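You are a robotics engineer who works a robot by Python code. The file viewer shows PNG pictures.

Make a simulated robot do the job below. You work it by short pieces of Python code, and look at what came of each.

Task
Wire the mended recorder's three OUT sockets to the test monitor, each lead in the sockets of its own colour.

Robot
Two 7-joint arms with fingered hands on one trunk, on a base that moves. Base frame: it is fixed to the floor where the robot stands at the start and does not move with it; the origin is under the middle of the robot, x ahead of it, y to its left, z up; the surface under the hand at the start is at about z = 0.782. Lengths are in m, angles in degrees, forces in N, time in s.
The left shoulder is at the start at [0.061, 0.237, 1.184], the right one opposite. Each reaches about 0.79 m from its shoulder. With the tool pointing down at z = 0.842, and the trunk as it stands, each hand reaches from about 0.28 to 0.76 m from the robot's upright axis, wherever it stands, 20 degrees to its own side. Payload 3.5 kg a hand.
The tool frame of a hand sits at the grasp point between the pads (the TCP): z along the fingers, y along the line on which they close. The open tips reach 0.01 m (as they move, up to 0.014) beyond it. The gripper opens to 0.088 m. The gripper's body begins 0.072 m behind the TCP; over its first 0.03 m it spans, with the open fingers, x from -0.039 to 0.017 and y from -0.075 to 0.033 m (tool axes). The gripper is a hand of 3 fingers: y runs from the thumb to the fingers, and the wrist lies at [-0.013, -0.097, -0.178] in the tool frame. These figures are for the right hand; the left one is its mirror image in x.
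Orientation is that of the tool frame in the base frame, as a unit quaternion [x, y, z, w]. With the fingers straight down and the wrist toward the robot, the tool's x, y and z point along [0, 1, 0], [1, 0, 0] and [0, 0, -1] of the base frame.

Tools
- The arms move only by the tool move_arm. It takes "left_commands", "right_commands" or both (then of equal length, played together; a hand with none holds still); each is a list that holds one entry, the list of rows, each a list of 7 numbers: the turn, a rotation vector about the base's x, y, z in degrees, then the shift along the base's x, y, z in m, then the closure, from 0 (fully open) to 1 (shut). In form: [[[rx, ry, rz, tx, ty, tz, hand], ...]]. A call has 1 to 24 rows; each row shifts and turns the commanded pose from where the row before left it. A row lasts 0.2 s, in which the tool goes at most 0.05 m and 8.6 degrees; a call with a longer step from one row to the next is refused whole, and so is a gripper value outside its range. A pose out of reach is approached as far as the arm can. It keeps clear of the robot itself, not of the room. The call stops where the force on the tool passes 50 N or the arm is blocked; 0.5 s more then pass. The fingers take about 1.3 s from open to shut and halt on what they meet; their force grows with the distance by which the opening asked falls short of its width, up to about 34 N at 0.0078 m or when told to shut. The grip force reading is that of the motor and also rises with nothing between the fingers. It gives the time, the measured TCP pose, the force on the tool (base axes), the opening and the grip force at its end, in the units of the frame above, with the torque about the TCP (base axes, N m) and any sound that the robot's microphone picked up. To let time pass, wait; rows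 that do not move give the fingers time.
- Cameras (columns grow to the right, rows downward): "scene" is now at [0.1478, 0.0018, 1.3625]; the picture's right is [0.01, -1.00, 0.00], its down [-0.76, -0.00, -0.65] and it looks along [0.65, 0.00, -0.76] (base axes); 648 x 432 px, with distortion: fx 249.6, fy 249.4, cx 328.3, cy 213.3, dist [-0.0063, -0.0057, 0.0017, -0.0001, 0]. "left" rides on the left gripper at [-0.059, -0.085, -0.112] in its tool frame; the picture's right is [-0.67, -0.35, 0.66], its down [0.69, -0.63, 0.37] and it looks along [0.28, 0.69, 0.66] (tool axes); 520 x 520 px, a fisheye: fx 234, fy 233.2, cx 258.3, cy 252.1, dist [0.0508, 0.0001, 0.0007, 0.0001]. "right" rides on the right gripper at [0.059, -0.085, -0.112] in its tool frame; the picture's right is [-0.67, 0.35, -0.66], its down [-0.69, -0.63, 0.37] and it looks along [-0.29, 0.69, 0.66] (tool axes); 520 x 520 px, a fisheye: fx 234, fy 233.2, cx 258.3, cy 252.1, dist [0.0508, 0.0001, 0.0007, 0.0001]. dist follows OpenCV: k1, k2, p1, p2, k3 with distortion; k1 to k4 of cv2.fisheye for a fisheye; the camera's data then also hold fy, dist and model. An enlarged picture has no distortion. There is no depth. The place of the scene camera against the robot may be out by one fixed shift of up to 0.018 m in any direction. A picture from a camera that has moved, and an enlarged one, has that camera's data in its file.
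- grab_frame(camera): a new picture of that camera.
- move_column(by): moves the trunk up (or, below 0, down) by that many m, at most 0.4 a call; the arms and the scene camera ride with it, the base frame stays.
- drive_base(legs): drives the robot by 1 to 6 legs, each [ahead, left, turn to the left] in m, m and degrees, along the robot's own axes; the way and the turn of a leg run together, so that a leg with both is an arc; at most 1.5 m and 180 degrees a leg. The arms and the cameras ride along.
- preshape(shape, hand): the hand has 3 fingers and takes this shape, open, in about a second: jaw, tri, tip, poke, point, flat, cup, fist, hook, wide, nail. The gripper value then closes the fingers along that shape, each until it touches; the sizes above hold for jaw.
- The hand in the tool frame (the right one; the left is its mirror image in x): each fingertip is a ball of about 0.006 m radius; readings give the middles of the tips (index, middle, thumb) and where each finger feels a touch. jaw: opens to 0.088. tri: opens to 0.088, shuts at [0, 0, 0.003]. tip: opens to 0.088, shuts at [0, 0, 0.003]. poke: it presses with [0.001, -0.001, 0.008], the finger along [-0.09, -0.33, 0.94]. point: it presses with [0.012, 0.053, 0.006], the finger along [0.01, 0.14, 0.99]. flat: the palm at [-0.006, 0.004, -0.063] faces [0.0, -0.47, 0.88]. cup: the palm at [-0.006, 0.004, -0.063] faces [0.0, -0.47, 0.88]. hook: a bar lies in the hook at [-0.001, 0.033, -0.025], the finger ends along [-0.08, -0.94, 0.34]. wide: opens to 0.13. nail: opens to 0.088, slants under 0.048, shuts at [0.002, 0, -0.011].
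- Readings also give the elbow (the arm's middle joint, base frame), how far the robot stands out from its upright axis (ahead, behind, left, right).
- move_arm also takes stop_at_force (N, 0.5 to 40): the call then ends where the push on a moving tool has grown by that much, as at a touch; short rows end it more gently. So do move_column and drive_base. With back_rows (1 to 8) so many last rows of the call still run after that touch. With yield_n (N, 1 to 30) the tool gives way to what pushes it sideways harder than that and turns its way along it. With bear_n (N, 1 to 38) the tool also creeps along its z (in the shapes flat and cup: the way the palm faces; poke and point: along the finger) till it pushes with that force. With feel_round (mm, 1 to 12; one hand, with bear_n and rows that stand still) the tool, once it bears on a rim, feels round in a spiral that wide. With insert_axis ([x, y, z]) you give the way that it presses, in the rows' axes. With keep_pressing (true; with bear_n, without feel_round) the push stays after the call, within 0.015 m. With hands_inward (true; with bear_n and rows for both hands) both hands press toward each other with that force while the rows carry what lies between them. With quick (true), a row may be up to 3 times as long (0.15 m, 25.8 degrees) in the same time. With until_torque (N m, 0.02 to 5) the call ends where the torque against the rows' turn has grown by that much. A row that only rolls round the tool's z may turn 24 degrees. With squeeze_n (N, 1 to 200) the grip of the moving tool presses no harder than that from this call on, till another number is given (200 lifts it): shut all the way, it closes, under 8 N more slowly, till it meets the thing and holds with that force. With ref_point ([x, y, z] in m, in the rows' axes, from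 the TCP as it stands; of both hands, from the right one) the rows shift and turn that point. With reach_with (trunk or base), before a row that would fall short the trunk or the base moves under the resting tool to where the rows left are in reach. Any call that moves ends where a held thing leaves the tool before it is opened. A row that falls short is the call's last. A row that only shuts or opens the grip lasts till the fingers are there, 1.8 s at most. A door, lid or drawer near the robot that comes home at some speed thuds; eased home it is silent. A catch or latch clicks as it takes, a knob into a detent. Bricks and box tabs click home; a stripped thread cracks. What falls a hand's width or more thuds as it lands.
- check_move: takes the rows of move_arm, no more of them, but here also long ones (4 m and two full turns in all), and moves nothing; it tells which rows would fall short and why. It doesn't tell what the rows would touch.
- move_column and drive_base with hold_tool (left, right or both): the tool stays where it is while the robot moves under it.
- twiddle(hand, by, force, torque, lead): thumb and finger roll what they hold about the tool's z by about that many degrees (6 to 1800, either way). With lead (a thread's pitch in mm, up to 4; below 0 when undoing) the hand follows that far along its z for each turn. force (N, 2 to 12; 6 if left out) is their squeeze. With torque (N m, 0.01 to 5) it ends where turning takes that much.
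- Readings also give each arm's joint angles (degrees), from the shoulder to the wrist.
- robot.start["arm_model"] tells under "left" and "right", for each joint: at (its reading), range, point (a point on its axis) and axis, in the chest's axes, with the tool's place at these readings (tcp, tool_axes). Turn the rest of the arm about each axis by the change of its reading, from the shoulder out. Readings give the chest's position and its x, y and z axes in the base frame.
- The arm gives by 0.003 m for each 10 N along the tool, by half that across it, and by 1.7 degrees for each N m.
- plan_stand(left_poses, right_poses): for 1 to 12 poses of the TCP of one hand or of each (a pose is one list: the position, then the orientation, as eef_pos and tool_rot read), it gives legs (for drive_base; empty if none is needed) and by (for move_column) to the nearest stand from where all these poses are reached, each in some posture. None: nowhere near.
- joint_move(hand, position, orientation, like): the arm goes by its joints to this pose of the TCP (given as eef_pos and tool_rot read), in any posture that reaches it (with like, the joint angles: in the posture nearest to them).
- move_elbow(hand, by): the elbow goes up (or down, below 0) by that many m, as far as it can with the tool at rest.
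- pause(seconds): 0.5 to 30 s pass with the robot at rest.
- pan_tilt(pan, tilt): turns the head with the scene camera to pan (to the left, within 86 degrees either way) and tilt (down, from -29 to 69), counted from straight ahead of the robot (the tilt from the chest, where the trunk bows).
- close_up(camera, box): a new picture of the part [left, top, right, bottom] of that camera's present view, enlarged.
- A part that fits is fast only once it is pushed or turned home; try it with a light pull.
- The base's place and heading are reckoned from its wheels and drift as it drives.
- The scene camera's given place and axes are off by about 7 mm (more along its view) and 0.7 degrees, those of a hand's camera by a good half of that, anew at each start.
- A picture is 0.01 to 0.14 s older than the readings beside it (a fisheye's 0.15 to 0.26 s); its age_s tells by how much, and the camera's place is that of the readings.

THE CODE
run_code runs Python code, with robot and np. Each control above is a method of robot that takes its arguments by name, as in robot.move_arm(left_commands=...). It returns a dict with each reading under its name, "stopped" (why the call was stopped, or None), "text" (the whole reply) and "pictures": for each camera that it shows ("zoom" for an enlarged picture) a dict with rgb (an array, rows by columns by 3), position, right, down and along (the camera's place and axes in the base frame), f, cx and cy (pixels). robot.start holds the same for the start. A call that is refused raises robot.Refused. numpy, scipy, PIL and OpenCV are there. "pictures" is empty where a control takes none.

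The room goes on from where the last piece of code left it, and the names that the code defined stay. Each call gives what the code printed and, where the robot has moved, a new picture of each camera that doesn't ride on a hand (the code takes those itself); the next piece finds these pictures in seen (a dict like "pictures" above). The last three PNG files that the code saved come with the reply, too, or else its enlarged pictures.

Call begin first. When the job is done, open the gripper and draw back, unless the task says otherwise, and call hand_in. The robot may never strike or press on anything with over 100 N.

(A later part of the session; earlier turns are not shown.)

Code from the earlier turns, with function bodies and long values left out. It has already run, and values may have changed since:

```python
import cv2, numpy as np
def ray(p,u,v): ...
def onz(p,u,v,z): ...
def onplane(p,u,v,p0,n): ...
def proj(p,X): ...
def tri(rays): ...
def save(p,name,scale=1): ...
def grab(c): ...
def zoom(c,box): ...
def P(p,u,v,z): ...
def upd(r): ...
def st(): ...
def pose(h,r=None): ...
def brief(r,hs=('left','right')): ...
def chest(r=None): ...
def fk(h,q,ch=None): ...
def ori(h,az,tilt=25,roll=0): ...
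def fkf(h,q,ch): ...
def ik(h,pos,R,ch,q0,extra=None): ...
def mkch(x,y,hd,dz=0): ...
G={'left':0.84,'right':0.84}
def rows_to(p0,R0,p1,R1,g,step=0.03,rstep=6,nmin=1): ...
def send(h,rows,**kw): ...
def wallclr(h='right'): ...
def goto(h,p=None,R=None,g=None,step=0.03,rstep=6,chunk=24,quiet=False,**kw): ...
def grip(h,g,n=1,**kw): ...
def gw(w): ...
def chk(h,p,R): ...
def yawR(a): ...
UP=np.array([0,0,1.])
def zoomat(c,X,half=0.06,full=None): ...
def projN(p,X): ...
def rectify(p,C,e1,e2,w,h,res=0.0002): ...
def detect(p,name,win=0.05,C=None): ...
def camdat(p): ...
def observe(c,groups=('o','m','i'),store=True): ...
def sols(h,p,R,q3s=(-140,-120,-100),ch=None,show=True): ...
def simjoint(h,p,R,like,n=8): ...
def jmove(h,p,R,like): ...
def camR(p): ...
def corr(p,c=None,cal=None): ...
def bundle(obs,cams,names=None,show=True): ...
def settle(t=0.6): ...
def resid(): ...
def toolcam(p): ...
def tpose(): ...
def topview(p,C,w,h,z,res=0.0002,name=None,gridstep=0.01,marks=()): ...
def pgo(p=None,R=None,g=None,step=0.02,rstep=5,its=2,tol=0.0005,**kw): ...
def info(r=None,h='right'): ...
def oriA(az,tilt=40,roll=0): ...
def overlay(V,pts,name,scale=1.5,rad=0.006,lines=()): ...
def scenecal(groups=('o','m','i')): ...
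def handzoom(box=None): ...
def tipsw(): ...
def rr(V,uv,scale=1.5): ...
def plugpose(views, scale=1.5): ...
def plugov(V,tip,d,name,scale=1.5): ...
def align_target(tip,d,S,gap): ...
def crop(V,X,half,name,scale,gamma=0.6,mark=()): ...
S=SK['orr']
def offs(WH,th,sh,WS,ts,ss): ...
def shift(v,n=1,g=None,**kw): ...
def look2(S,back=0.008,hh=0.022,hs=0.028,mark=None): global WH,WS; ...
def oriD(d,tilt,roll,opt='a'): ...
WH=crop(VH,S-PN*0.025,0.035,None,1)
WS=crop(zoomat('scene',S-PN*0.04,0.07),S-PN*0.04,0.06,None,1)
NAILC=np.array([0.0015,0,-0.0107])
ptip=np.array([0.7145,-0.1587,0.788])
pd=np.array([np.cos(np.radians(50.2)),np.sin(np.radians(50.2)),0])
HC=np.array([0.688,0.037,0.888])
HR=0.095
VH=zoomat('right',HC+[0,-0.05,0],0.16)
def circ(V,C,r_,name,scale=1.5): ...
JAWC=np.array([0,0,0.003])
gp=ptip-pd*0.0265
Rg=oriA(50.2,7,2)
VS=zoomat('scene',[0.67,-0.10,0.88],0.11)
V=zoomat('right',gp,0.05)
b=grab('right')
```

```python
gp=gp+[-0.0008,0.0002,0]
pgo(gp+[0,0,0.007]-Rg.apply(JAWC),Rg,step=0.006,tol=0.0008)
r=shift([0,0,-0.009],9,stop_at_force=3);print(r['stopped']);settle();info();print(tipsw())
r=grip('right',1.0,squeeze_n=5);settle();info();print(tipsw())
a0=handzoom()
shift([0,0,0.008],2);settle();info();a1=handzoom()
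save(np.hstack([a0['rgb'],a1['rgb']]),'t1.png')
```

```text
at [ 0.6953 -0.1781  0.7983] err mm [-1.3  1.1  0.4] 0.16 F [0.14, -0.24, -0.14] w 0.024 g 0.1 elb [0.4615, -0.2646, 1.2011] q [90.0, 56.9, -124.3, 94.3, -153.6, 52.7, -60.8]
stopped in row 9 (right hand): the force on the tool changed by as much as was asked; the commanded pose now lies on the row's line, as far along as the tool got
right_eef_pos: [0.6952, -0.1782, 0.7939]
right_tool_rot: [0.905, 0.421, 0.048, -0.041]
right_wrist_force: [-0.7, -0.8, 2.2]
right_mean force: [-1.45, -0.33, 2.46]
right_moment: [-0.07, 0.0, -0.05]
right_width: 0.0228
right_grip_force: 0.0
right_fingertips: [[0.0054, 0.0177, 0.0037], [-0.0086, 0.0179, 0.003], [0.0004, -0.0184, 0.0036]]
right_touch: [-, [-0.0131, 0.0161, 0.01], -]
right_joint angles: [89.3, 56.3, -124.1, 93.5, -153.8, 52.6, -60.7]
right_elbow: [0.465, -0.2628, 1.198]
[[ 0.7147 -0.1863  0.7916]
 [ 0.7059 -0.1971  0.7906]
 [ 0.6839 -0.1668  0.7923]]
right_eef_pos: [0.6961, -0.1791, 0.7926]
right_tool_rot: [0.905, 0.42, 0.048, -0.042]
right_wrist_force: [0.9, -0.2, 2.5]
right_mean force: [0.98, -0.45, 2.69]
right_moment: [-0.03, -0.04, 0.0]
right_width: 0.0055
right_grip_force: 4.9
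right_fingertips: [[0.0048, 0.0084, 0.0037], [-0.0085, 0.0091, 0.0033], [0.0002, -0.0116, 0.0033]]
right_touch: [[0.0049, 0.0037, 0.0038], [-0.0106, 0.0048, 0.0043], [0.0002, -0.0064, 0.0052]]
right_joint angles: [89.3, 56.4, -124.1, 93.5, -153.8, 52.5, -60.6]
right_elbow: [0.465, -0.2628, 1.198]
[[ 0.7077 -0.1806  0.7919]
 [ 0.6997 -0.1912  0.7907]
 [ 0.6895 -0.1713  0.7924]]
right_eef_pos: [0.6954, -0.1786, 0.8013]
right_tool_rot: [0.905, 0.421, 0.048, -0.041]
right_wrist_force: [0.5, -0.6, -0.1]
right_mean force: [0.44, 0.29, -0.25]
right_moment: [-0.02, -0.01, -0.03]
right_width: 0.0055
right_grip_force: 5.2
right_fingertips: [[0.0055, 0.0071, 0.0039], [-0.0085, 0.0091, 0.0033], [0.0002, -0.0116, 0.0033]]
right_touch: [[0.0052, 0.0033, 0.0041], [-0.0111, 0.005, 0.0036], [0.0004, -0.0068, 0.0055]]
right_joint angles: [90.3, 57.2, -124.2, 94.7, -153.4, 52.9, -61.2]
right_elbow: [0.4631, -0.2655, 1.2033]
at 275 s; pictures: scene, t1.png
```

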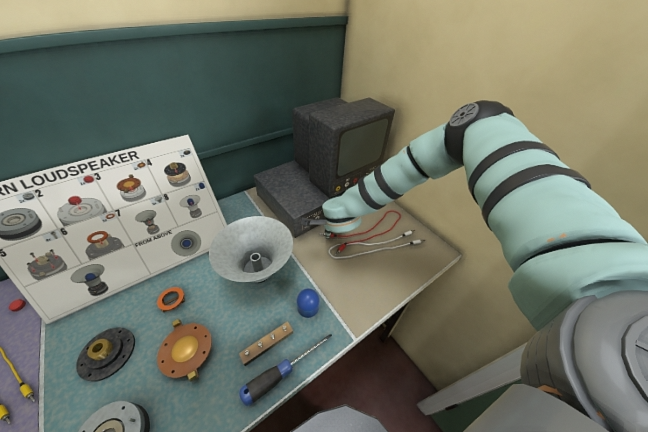

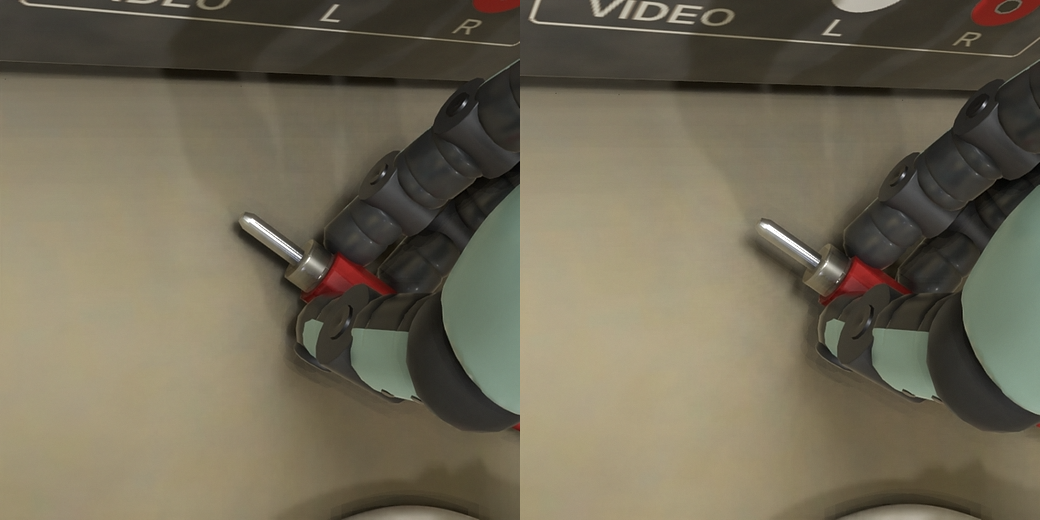

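```python
Rg=oriA(0,7,2)
chk('right',[0.695,-0.222,0.802],Rg)
pgo([0.695,-0.222,0.802],Rg,step=0.005,rstep=3,its=1);info()
r=shift([0,0,-0.012],8,stop_at_force=2.5);print(r['stopped']);settle()
a0=handzoom()
grip('right',gw(0.025));settle(1.0);info()
a1=handzoom()
save(np.hstack([a0['rgb'],a1['rgb']]),'t1.png')
V=zoomat('right',[0.695,-0.222,0.788],0.05);topview(V,[0.695,-0.222],0.10,0.09,0.7885,res=0.000125,name='t2.png')
VS=zoomat('scene',[0.67,-0.25,0.80],0.15);save(VS,'t3.png',1.5)
```

```text
every row is in reach
right fingertips at the last pose, as now bent (base frame): [[0.701, -0.229, 0.798], [0.687, -0.231, 0.797], [0.696, -0.211, 0.799]]
at [ 0.6963 -0.2215  0.8024] err mm [1.3 0.5 0.4] 0.26 F [0.11, 0.23, -0.17] w 0.0054 g 5.1 elb [0.4834, -0.2357, 1.1861] q [88.5, 49.6, -119.4, 79.5, -131.0, 79.1, -51.8]
right_eef_pos: [0.6951, -0.2201, 0.8043]
right_tool_rot: [0.998, -0.004, 0.059, -0.017]
right_wrist_force: [-0.7, -0.5, 0.5]
right_mean force: [0.11, 0.23, -0.17]
right_moment: [-0.01, -0.02, 0.01]
right_width: 0.0054
right_grip_force: 5.1
right_fingertips: [[0.0055, 0.0071, 0.0039], [-0.0085, 0.0091, 0.0033], [-0.0003, -0.0103, 0.0027]]
right_touch: [[0.004, 0.0031, 0.0043], [-0.0098, 0.0051, 0.004], [-0.0003, -0.0059, 0.0048]]
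right_joint angles: [88.5, 49.6, -119.4, 79.5, -131.0, 79.1, -51.8]
right_elbow: [0.4834, -0.2357, 1.1861]
stopped in row 8 (right hand): the force on the tool changed by as much as was asked; the commanded pose now lies on the row's line, as far along as the tool got
right_eef_pos: [0.6964, -0.2201, 0.794]
right_tool_rot: [0.998, -0.004, 0.059, -0.017]
right_wrist_force: [0.1, -0.5, -0.4]
right_mean force: [-0.17, -0.12, -0.03]
right_moment: [0.02, -0.04, -0.02]
right_width: 0.0243
right_grip_force: 0.0
right_fingertips: [[0.0052, 0.0181, 0.004], [-0.0087, 0.0187, 0.004], [0.0, -0.0196, 0.002]]
right_joint angles: [87.4, 48.8, -119.2, 78.2, -131.1, 78.4, -51.5]
right_elbow: [0.4822, -0.2301, 1.1785]
at 284 s; pictures: scene, t1.png, t2.png, t3.png
```

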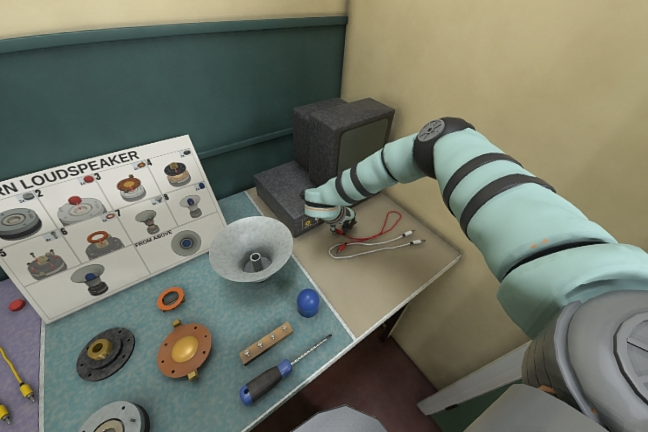

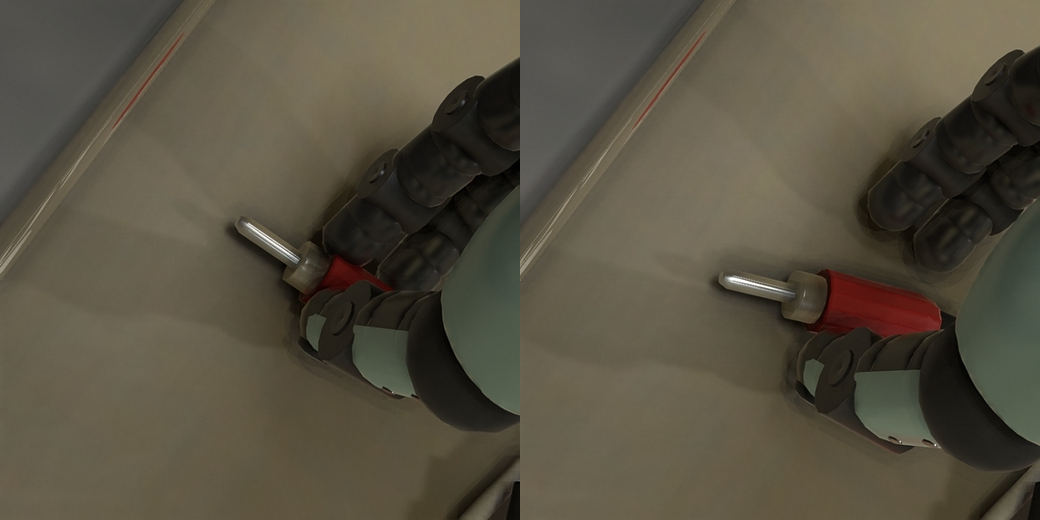

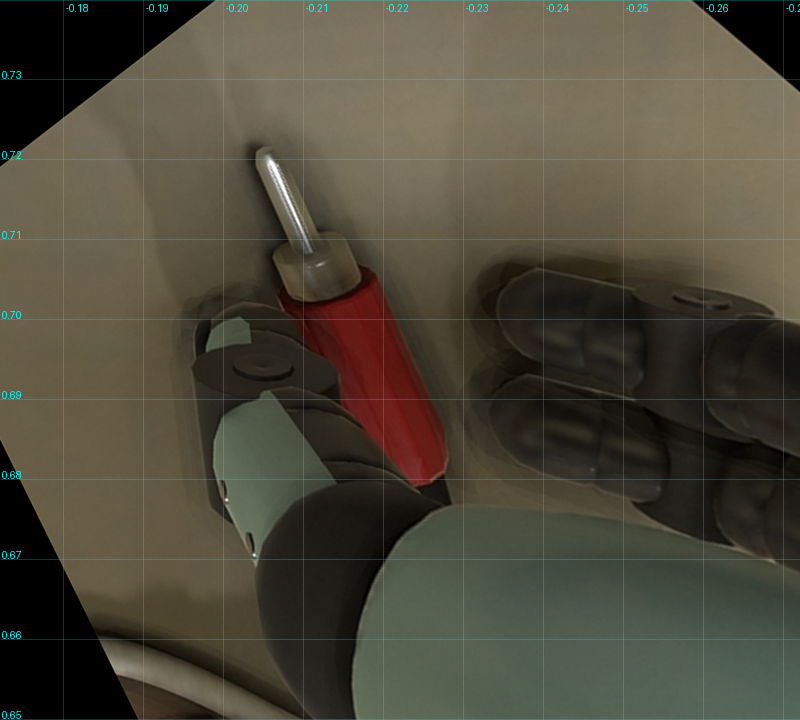

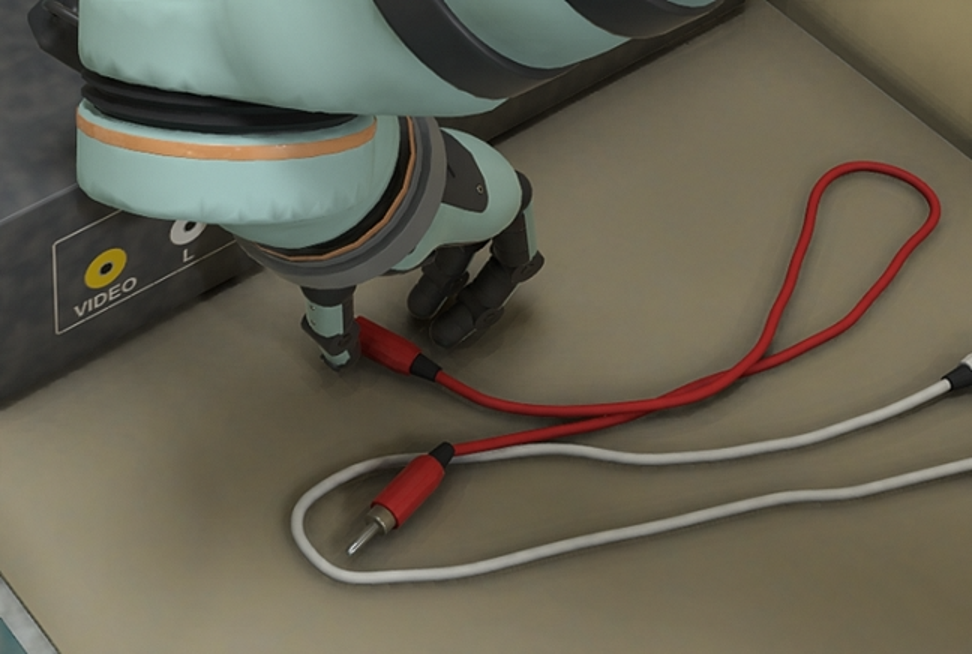

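```python
Rg=oriA(12,-1,0);gp=np.array([0.6955,-0.2205,0.788])
pgo(gp+[0,0,0.006]-Rg.apply(JAWC),Rg,step=0.005,rstep=3,its=1)
r=shift([0,0,-0.009],9,stop_at_force=3);print(r['stopped']);settle();info();print(tipsw())
r=grip('right',1.0,squeeze_n=5);settle();info();print(tipsw())
a0=handzoom()
r=grip('right',1.0,squeeze_n=12);settle(3);info();print(tipsw());a1=handzoom()
shift([0,0,0.008],2);settle(3);info();a2=handzoom()
settle(4);info();a3=handzoom()
save(np.vstack([np.hstack([a0['rgb'],a1['rgb']]),np.hstack([a2['rgb'],a3['rgb']])]),'t1.png')
```

```text
at [ 0.6983 -0.2203  0.7989] err mm [2.7 0.2 1.9] 0.36 F [0.5, 0.27, 0.27] w 0.0243 g 0.1 elb [0.4879, -0.2228, 1.1854] q [89.5, 47.5, -122.2, 77.7, -130.2, 77.2, -64.5]
stopped in row 8 (right hand): the force on the tool changed by as much as was asked; the commanded pose now lies on the row's line, as far along as the tool got
right_eef_pos: [0.695, -0.2199, 0.7925]
right_tool_rot: [0.995, 0.104, -0.007, 0.002]
right_wrist_force: [-0.3, -0.7, -0.4]
right_mean force: [-0.61, -0.59, 0.89]
right_moment: [0.01, -0.01, 0.01]
right_width: 0.0257
right_grip_force: 0.1
right_fingertips: [[0.0063, 0.0183, 0.0027], [-0.0087, 0.0187, 0.004], [0.0, -0.0196, 0.002]]
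right_touch: [-, [-0.0053, 0.0179, 0.0098], [0.0026, -0.022, 0.0101]]
right_joint angles: [88.6, 46.9, -122.1, 76.7, -130.3, 76.7, -64.3]
right_elbow: [0.4874, -0.2233, 1.1799]
[[ 0.7068 -0.2368  0.7897]
 [ 0.6921 -0.2403  0.7885]
 [ 0.6928 -0.201   0.7904]]
right_eef_pos: [0.695, -0.2198, 0.7925]
right_tool_rot: [0.995, 0.103, -0.005, 0.001]
right_wrist_force: [-1.8, 0.4, 1.5]
right_mean force: [0.08, -1.07, 2.12]
right_moment: [0.05, 0.04, 0.02]
right_width: 0.0076
right_grip_force: 5.1
right_fingertips: [[0.005, 0.0058, 0.0035], [-0.0089, 0.0078, 0.0031], [-0.0002, -0.013, 0.0022]]
right_touch: [[0.0052, 0.0024, 0.0033], [-0.0098, 0.0043, 0.003], [0.0005, -0.0109, 0.005]]
right_joint angles: [88.7, 46.9, -122.1, 76.7, -130.3, 76.7, -64.2]
right_elbow: [0.4894, -0.2212, 1.1795]
[[ 0.7029 -0.2249  0.7889]
 [ 0.6897 -0.2297  0.7894]
 [ 0.694  -0.2075  0.7902]]
right_eef_pos: [0.695, -0.2199, 0.7924]
right_tool_rot: [0.995, 0.103, -0.005, 0.001]
right_wrist_force: [-1.1, -0.6, 0.3]
right_mean force: [-0.31, -0.14, 0.66]
right_moment: [-0.02, 0.01, -0.02]
right_width: 0.0065
right_grip_force: 11.9
right_fingertips: [[0.0052, 0.0066, 0.0028], [-0.0089, 0.0078, 0.0031], [-0.0007, -0.0121, 0.0017]]
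right_touch: [[0.0048, 0.0025, 0.004], [-0.0087, 0.0044, 0.0026], [0.0002, -0.0084, 0.002]]
right_joint angles: [88.6, 46.9, -122.1, 76.7, -130.3, 76.7, -64.2]
right_elbow: [0.4894, -0.2212, 1.1795]
[[ 0.7033 -0.2256  0.7895]
 [ 0.6897 -0.2297  0.7893]
 [ 0.6936 -0.2085  0.7906]]
right_eef_pos: [0.6968, -0.2194, 0.7994]
right_tool_rot: [0.995, 0.104, -0.005, 0.001]
right_wrist_force: [0.0, 0.9, 0.4]
right_mean force: [0.06, -0.04, 0.06]
right_moment: [0.01, 0.03, -0.02]
right_width: 0.0065
right_grip_force: 12.0
right_fingertips: [[0.0052, 0.0066, 0.0028], [-0.0089, 0.0078, 0.0031], [-0.0007, -0.0121, 0.0017]]
right_touch: [[0.0036, 0.0027, 0.0022], [-0.0093, 0.0044, 0.0027], [-0.0006, -0.0084, 0.0027]]
right_joint angles: [89.7, 47.6, -122.2, 77.8, -130.1, 77.3, -64.6]
right_elbow: [0.4863, -0.2243, 1.1874]
right_eef_pos: [0.6968, -0.2194, 0.7994]
right_tool_rot: [0.995, 0.104, -0.005, 0.001]
right_wrist_force: [0.0, -0.6, -1.4]
right_mean force: [-0.11, -0.09, -0.07]
right_moment: [0.01, -0.02, -0.01]
right_width: 0.0062
right_grip_force: 12.4
right_fingertips: [[0.0048, 0.0069, 0.0038], [-0.0089, 0.0078, 0.0031], [0.0003, -0.012, 0.0013]]
right_touch: [[0.0043, 0.0032, 0.0027], [-0.009, 0.0038, 0.0037], [0.0006, -0.0075, 0.0024]]
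right_joint angles: [89.7, 47.6, -122.2, 77.8, -130.1, 77.3, -64.6]
right_elbow: [0.4863, -0.2243, 1.1874]
at 302 s; pictures: scene, t1.png
```

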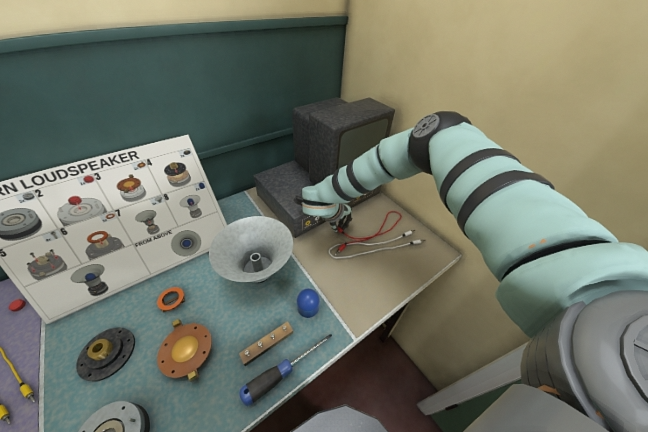

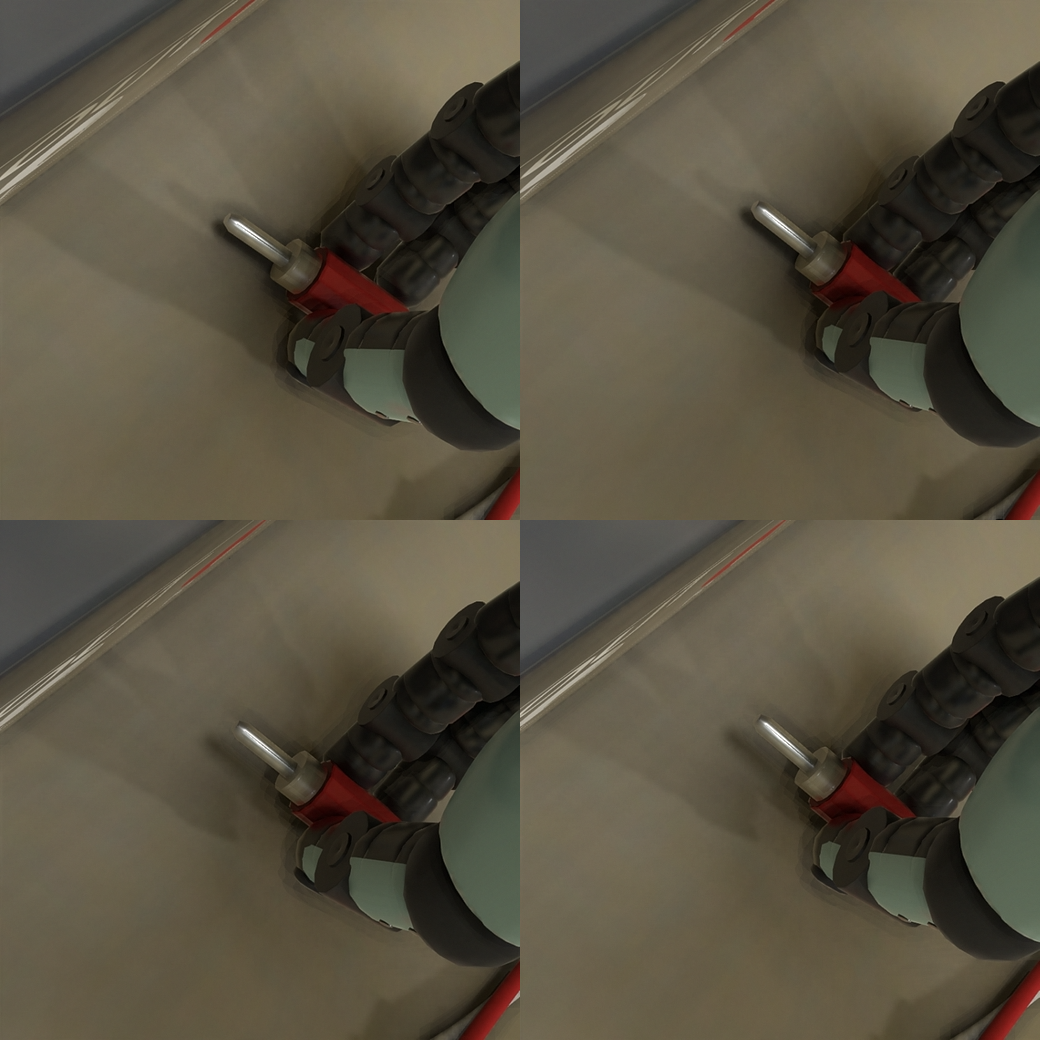

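```python
grip('right',1.0,squeeze_n=6);info()
for az in (-15,10,40,70,90):
  for t in (0,20,45):
    o=sols('right',[0.695,-0.22,0.795],oriA(az,t,0),q3s=(-144,-105),show=False)
    print(az,t,[np.round(q[2:]).astype(int).tolist() for q,_ in o if q[4]<-60])
for nm,p in [('monR',[.745,-.317,.90]),('monV',[.738,-.249,.90]),('recR',[.73,-.207,.826]),('recV',[.724,-.139,.826])]:
  for ro in (0,10,20,30):
    o=sols('right',p,oriA(5.5,30,ro),q3s=(-144,-120),show=False)
    print(nm,ro,[np.round(q[2:]).astype(int).tolist() for q,_ in o if q[4]<-60])
```

```text
right_eef_pos: [0.6968, -0.2194, 0.7994]
right_tool_rot: [0.995, 0.104, -0.005, 0.001]
right_wrist_force: [-0.2, 0.7, -0.1]
right_mean force: [-0.03, 0.13, -0.15]
right_moment: [0.0, 0.02, 0.06]
right_width: 0.0053
right_grip_force: 6.5
right_fingertips: [[0.0049, 0.0071, 0.0045], [-0.0089, 0.0078, 0.0031], [0.0009, -0.0118, 0.003]]
right_touch: [[0.0049, 0.0029, 0.0044], [-0.0095, 0.0037, 0.0026], [0.0013, -0.0076, 0.0022]]
right_joint angles: [89.7, 47.6, -122.2, 77.8, -130.1, 77.3, -64.6]
right_elbow: [0.4863, -0.2243, 1.1874]
-15 0 [[-144, 61, -90, 74, -58], [-105, 62, -133, 99, -66]]
-15 20 [[-144, 79, -115, 66, -17], [-105, 80, -151, 95, -37]]
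-15 45 [[-144, 88, -149, 79, 18], [-129, 88, -162, 90, 5]]
10 0 [[-144, 76, -109, 60, -55], [-105, 77, -144, 89, -71]]
10 20 [[-144, 90, -142, 58, -15], [-106, 91, -162, 81, -43]]
10 45 []
40 0 [[-144, 88, -136, 48, -53], [-105, 89, -155, 72, -80]]
40 20 []
40 45 []
70 0 [[-142, 91, -162, 33, -56], [-105, 92, -158, 47, -93]]
70 20 [[-101, 89, -162, 21, -70]]
70 45 [[-144, 78, -68, -44, -97], [-105, 79, -95, -21, -103]]
90 0 [[-128, 89, -162, 20, -80], [-105, 89, -150, 28, -108]]
90 20 [[-144, 79, -90, -21, -113], [-113, 80, -162, -6, -66]]
90 45 [[-144, 59, -98, -57, -68], [-105, 59, -141, -43, -56]]
monR 0 [[-144, 87, -141, 51, -21], [-120, 88, -150, 64, -37]]
monR 10 [[-144, 85, -127, 39, -26], [-120, 85, -136, 52, -40]]
monR 20 [[-144, 81, -105, 29, -40], [-120, 82, -118, 43, -49]]
monR 30 [[-144, 76, -70, 24, -70], [-120, 76, -93, 36, -66]]
monV 0 [[-144, 94, -141, 59, -16], [-120, 95, -153, 74, -33]]
monV 10 [[-144, 93, -132, 47, -17], [-120, 94, -142, 62, -33]]
monV 20 [[-144, 91, -119, 35, -23], [-120, 91, -129, 50, -36]]
monV 30 [[-144, 87, -96, 25, -39], [-120, 88, -111, 41, -45]]
recR 0 [[-144, 89, -144, 61, -5], [-120, 90, -158, 76, -24]]
recR 10 [[-144, 90, -140, 48, -2], [-120, 90, -150, 63, -21]]
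recR 20 [[-144, 89, -133, 35, -2], [-120, 89, -139, 50, -21]]
recR 30 [[-144, 86, -119, 22, -7], [-120, 87, -125, 37, -25]]
recV 0 [[-144, 91, -139, 65, -2], [-120, 92, -157, 84, -22]]
recV 10 [[-144, 93, -137, 53, 2], [-120, 93, -150, 71, -17]]
recV 20 [[-144, 93, -134, 41, 6], [-120, 94, -143, 58, -14]]
recV 30 [[-144, 92, -129, 28, 7], [-120, 93, -133, 45, -14]]
at 302 s; pictures: scene
```

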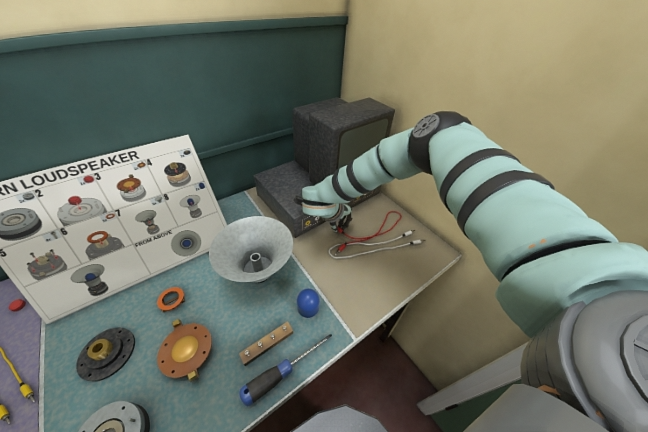

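```python
r=upd(robot.move_elbow(hand='right',by=0.03));settle();brief(st(),('right',))
MID=np.array([-0.009,0.0,0.003])
hs=[handzoom()['rgb']]
M0=np.array([0.688,-0.235,0.794])
for t,az in [(10,0),(22,-8),(32,-10),(42,-10)]:
    Rg=oriA(az,t,0)
    pgo(M0-Rg.apply(MID),Rg,step=0.005,rstep=2.5,its=1,stop_at_force=6)
    print('   ',st()['right_fingertips'],st().get('right_touch'),tipsw()[:,2])
    hs.append(handzoom()['rgb'])
    if st()['right_width']<0.002: break
VS=zoomat('scene',M0+[0.005,0,0.01],0.05);save(VS,'t2.png',1.5)
save(np.hstack([h[130:400,150:480] for h in hs]),'t1.png')
```

```text
t 303.9 stopped None
right [0.6965, -0.2192, 0.799] [0.995, 0.103, -0.005, 0.001] F [-0.2, 0.0, 0.0] M [-0.02, 0.0, -0.03] w 0.0048 g 5.9 elb [0.5024, -0.1854, 1.211] q [97.7, 40.3, -139.7, 77.0, -113.9, 63.8, -57.4]
at [ 0.6957 -0.2332  0.7981] err mm [-0.6  1.8 -0.4] 0.48 F [-0.04, 0.18, 0.0] w 0.0047 g 6.6 elb [0.4894, -0.2212, 1.1977] q [92.8, 47.6, -129.6, 81.1, -128.5, 71.4, -42.3]
    [[0.0049, 0.0071, 0.0045], [-0.0089, 0.0078, 0.0031], [0.0007, -0.0121, 0.0029]] [[0.0051, 0.0039, 0.0033], [-0.0088, 0.0037, 0.0034], [0.0004, -0.0078, 0.003]] [0.7945 0.7935 0.7954]
at [ 0.6935 -0.2376  0.8003] err mm [-1.6 -1.6  0.2] 0.35 F [0.12, -0.11, 0.25] w 0.0047 g 5.9 elb [0.4865, -0.2261, 1.1954] q [91.9, 48.2, -129.8, 85.6, -138.3, 74.6, -22.0]
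    [[0.0049, 0.0071, 0.0045], [-0.0089, 0.0078, 0.0031], [0.0007, -0.0121, 0.0029]] [[0.0051, 0.0029, 0.0034], [-0.0085, 0.0036, 0.003], [0.0009, -0.0081, 0.0027]] [0.798  0.7941 0.7979]
at [ 0.6955 -0.2373  0.8012] err mm [ 1.5 -1.3 -0.1] 0.19 F [-0.43, -0.22, 0.57] w 0.0047 g 6.1 elb [0.4871, -0.2247, 1.1878] q [90.9, 47.6, -131.0, 89.2, -149.7, 77.9, -6.8]
    [[0.0049, 0.0071, 0.0045], [-0.0089, 0.0078, 0.0031], [0.0007, -0.0121, 0.0029]] [[0.0049, 0.0032, 0.0027], [-0.0092, 0.0038, 0.0029], [0.0002, -0.0073, 0.0029]] [0.8    0.7938 0.7992]
at [ 0.6922 -0.2343  0.8016] err mm [-0.4  1.5 -0.7] 0.26 F [0.76, -0.22, 0.69] w 0.0047 g 5.6 elb [0.4876, -0.2199, 1.1772] q [89.8, 46.0, -133.5, 92.6, -161.8, 83.6, 6.0]
    [[0.0049, 0.0071, 0.0045], [-0.0089, 0.0078, 0.0031], [-0.0008, -0.0129, 0.003]] [[0.005, 0.0033, 0.0038], [-0.0088, 0.0042, 0.0028], [0.0004, -0.0078, 0.0033]] [0.8015 0.7933 0.7987]
at 313 s; pictures: scene, t2.png, t1.png
```

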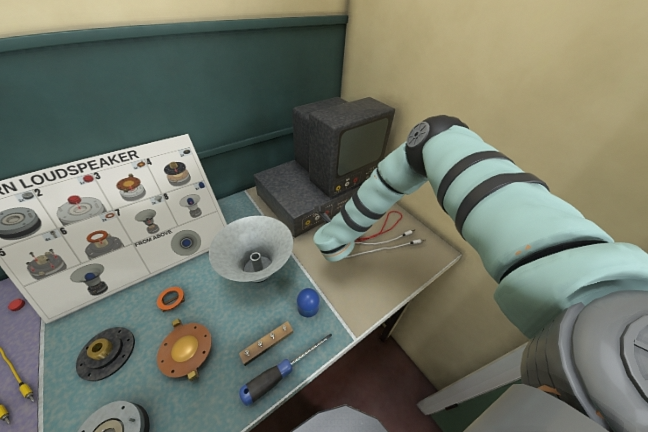

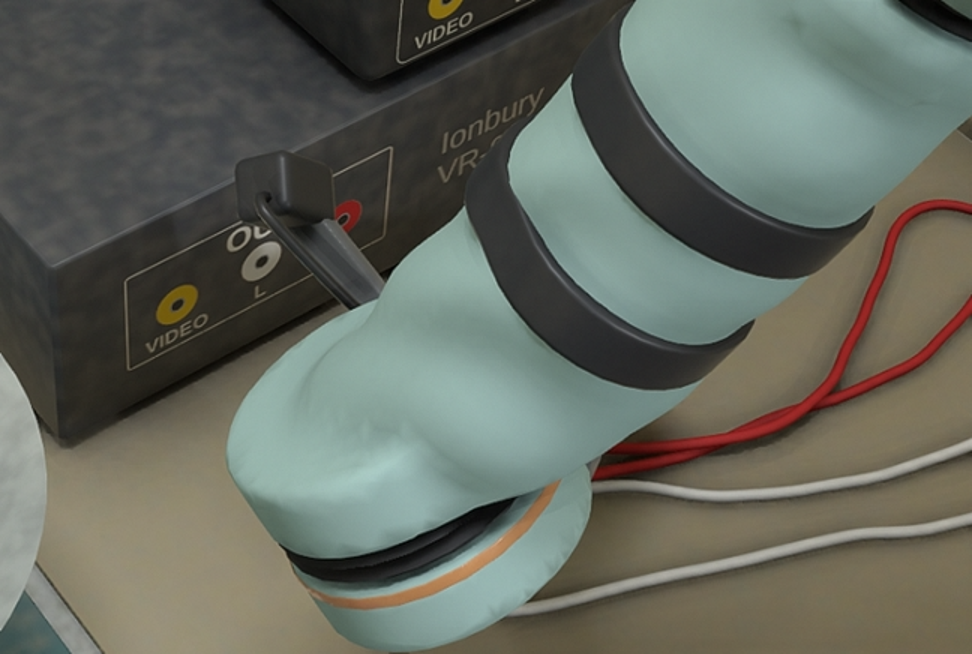

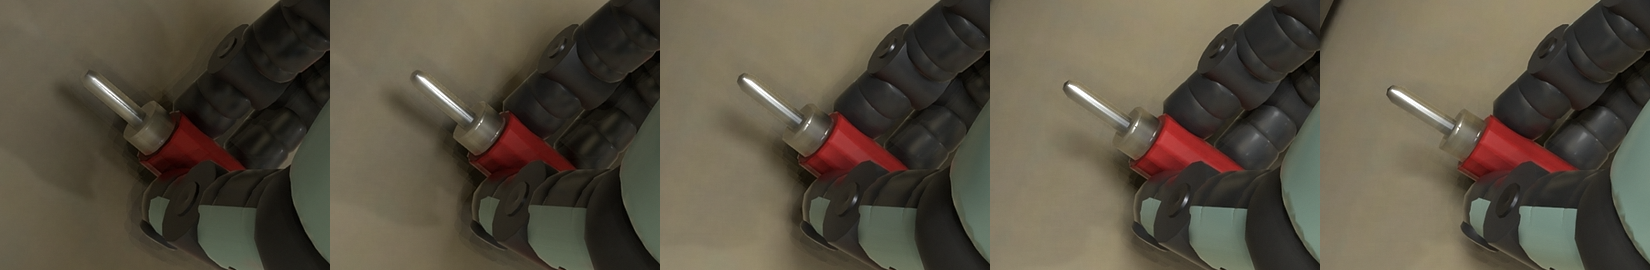

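```python
r=shift([0,0,-0.004],4,stop_at_force=2.5);print(r['stopped']);settle();info();print(tipsw())
a0=handzoom()
shift([0,0,0.03],4);
Rg=oriA(5.5,28,30)
chk('right',[0.70,-0.208,0.83],Rg)
pgo([0.70,-0.208,0.83],Rg,step=0.006,rstep=3,its=1);info()
a1=handzoom();save(np.hstack([a0['rgb'],a1['rgb']]),'t3.png')
look2(S,0.04,0.035,0.05)
```

```text
None
right_eef_pos: [0.6911, -0.2339, 0.7975]
right_tool_rot: [0.93, -0.082, 0.356, 0.033]
right_wrist_force: [0.1, -0.3, 1.5]
right_mean force: [0.43, 0.22, 0.81]
right_moment: [-0.02, 0.0, -0.01]
right_width: 0.0044
right_grip_force: 4.0
right_fingertips: [[0.0047, 0.0034, 0.0024], [-0.0089, 0.0078, 0.0031], [0.0011, -0.008, 0.0018]]
right_touch: [[0.0025, 0.0015, 0.006], [-0.0092, 0.0052, 0.0051], [-0.0016, -0.0055, 0.0022]]
right_joint angles: [89.2, 45.7, -133.4, 91.9, -161.9, 83.4, 6.2]
right_elbow: [0.4903, -0.2211, 1.1766]
[[ 0.6974 -0.2402  0.8002]
 [ 0.6871 -0.2428  0.7906]
 [ 0.6964 -0.2284  0.7982]]
every row is in reach
right fingertips at the last pose, as now bent (base frame): [[0.707, -0.209, 0.829], [0.695, -0.209, 0.819], [0.702, -0.198, 0.833]]
at [ 0.7019 -0.2081  0.8315] err mm [ 1.9 -0.1  1.5] 0.35 F [0.6, 0.1, 0.03] w 0.0008 g 5.8 elb [0.4295, -0.2961, 1.2242] q [92.3, 66.9, -124.5, 94.8, -129.0, 37.7, -21.4]
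right_eef_pos: [0.701, -0.2085, 0.831]
right_tool_rot: [0.939, -0.017, 0.225, -0.26]
right_wrist_force: [0.2, 0.1, -0.4]
right_mean force: [0.6, 0.1, 0.03]
right_moment: [0.01, 0.02, 0.03]
right_width: 0.0008
right_grip_force: 5.8
right_fingertips: [[0.0048, 0.0009, 0.0017], [-0.0102, 0.0063, 0.0042], [-0.0001, -0.0083, 0.0023]]
right_touch: [[0.0006, -0.0012, 0.0039], [-0.009, 0.0034, 0.0024], [-0.0022, -0.0051, 0.0033]]
right_joint angles: [92.3, 66.9, -124.5, 94.8, -129.0, 37.7, -21.4]
right_elbow: [0.4295, -0.2961, 1.2242]
at 320 s; pictures: scene, t3.png, t1.png, t2.png
```

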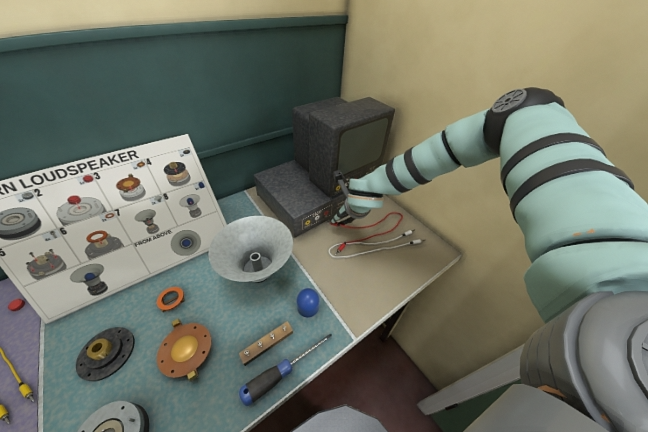

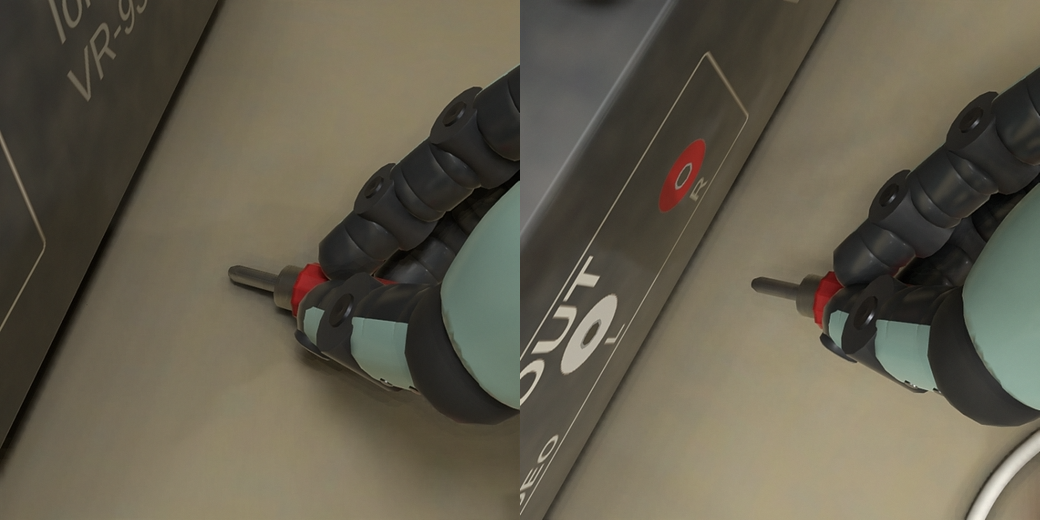

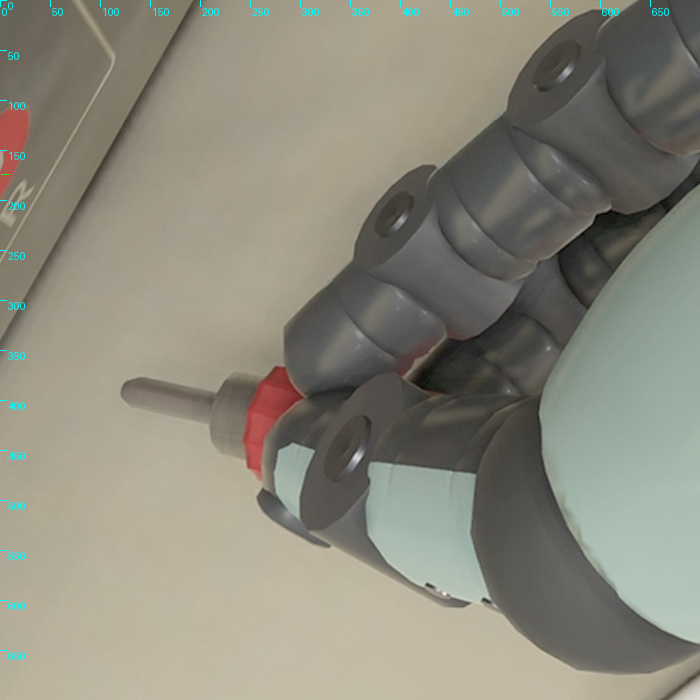

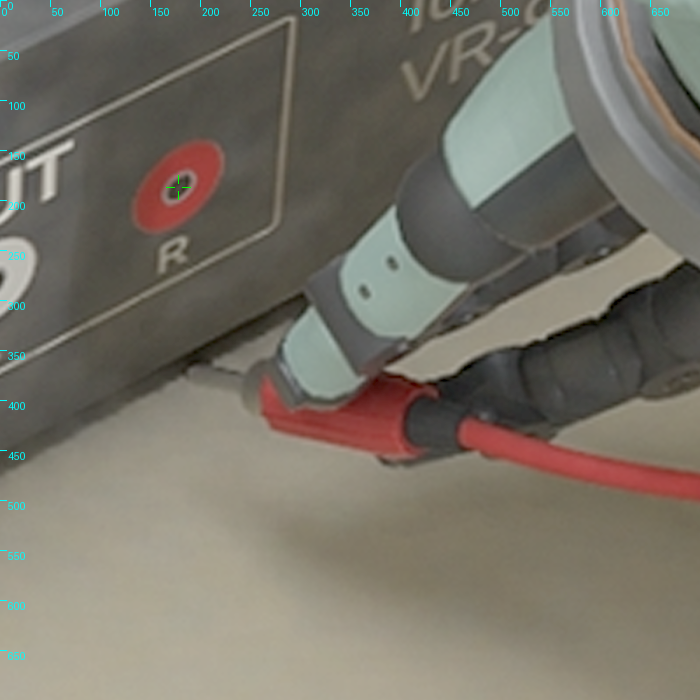

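```python
tip,d=plugpose([(WH,(121,391),(121,391),(215,411)),(WS,(186,371),(186,371),(462,431))],1)
tp,tR=tpose();print('tip in tool',tR.inv().apply(tip-tp),'d',tR.inv().apply(d),'mid',tR.inv().apply(tip-d*0.03-tp))
def reltips(tip,d):
    for t in tipsw():
        v=t-tip;s=-v@d;w=v+d*s;e1=np.cross(d,UP);e1/=np.linalg.norm(e1);e2=np.cross(e1,d)
        print('  along %.1f right %.1f up %.1f r %.1f ang %.0f'%(s*1000,w@e1*1000,w@e2*1000,np.linalg.norm(w)*1000,np.degrees(np.arctan2(w@e2,w@e1))))
reltips(tip,d)
settle(4);info()
look2(S,0.04,0.035,0.05)
plugov(WH,tip,d,'t1.png',1);plugov(WS,tip,d,'t2.png',1)
```

```text
tip [ 0.7265 -0.1931  0.8108] [0.0004, 0.0004] az 19.4 el -24.4 plane angle 46.0
tip in tool [ 0.0114 -0.0006  0.0336] d [0.5571 0.0173 0.8303] mid [-0.0053 -0.0011  0.0087]
  along 30.2 right 8.3 up 9.3 r 12.4 ang 48
  along 36.3 right 5.5 up -5.4 r 7.7 ang -45
  along 32.5 right -1.8 up 10.5 r 10.6 ang 100
right_eef_pos: [0.7009, -0.2085, 0.831]
right_tool_rot: [0.939, -0.017, 0.224, -0.26]
right_wrist_force: [-0.4, 0.8, 0.6]
right_mean force: [0.11, -0.03, -0.13]
right_moment: [0.02, 0.02, 0.02]
right_width: 0.0016
right_grip_force: 6.2
right_fingertips: [[0.0048, 0.0009, 0.0017], [-0.0093, 0.0067, 0.0026], [-0.0001, -0.0083, 0.0023]]
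right_touch: [[0.0012, -0.0002, 0.0039], [-0.0079, 0.0039, 0.0027], [-0.0017, -0.0046, 0.0034]]
right_joint angles: [92.3, 66.9, -124.5, 94.8, -129.0, 37.8, -21.4]
right_elbow: [0.4295, -0.2961, 1.2242]
at 324 s; pictures: scene, t1.png, t2.png
```

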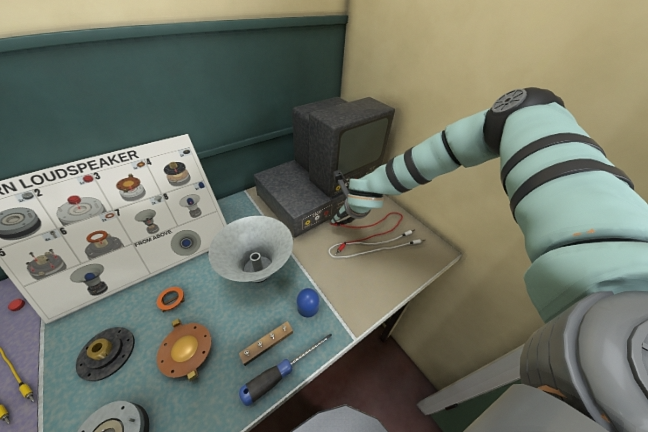

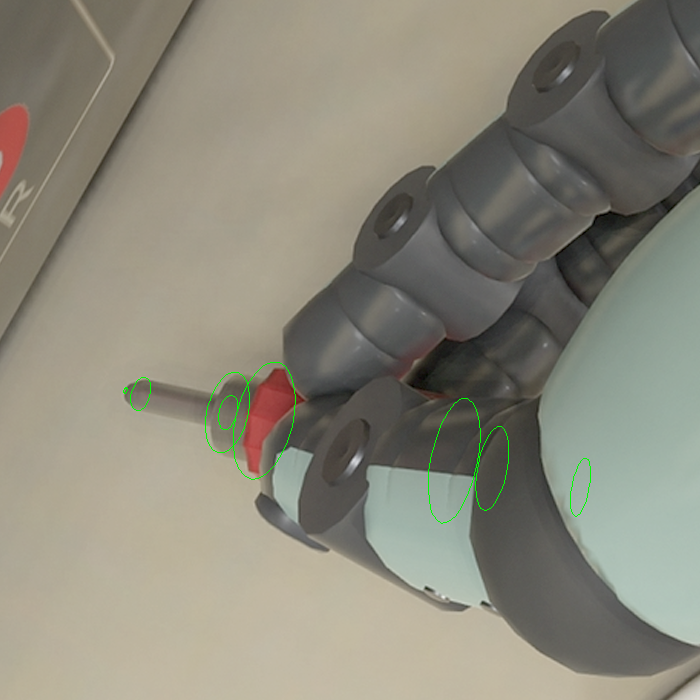

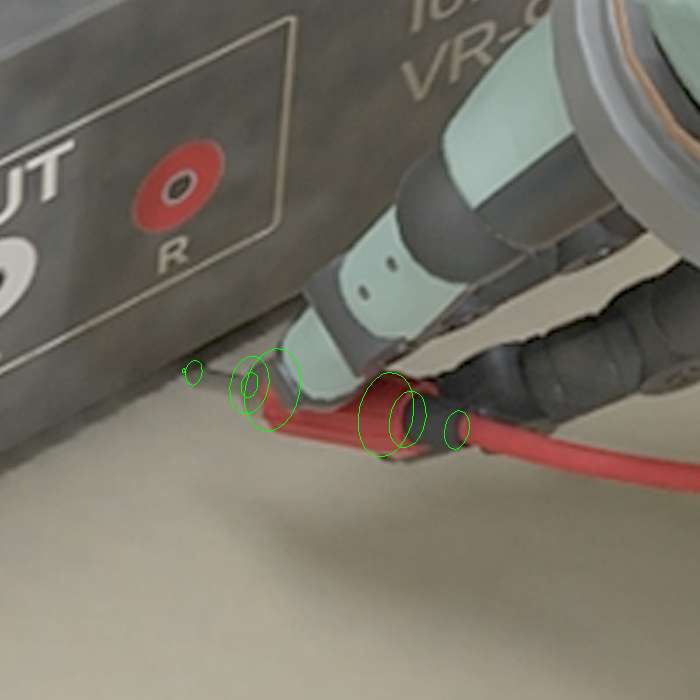

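```python
Rg=oriA(-12,35,5)
pgo([0.69,-0.245,0.812],Rg,step=0.008,rstep=4,its=1)
r=shift([0,0,-0.012],6,stop_at_force=2);print(r['stopped'])
send('right',[[0,0,0,0,0,0.001,gw(0.03)],[0,0,0,0,0,0.0,gw(0.03)]]);shift([0,0,0.04],3)
r=upd(robot.preshape(shape='nail',hand='right'));G['right']=0
grip('right',gw(0.024));
goto('right',[0.665,-0.245,0.85],oriA(0,28,5));settle()
V=zoomat('right',[0.695,-0.235,0.788],0.06);topview(V,[0.695,-0.235],0.10,0.09,0.7885,res=0.000125,name='t1.png')
VS=zoomat('scene',[0.67,-0.25,0.80],0.15);save(VS,'t2.png',1.5)
```

```text
at [ 0.6896 -0.2447  0.8099] err mm [-0.4  0.3 -2.1] 0.28 F [-0.02, -0.31, 0.28] w 0.0016 g 6.1 elb [0.4762, -0.2397, 1.2029] q [92.0, 51.4, -132.0, 93.3, -151.3, 74.1, 0.7]
stopped in row 6 (right hand): the force on the tool changed by as much as was asked; the commanded pose now lies on the row's line, as far along as the tool got
right at [ 0.6651 -0.2434  0.8501] err [0.0001 0.0016 0.0001] 0.3 F [0.4, 0.2, 0.7] w 0.025 g 0.0 elb [0.4472, -0.272, 1.2478] q [98.9, 61.2, -134.5, 104.7, -153.3, 69.5, -11.4]
at 336 s; pictures: scene, t1.png, t2.png
```

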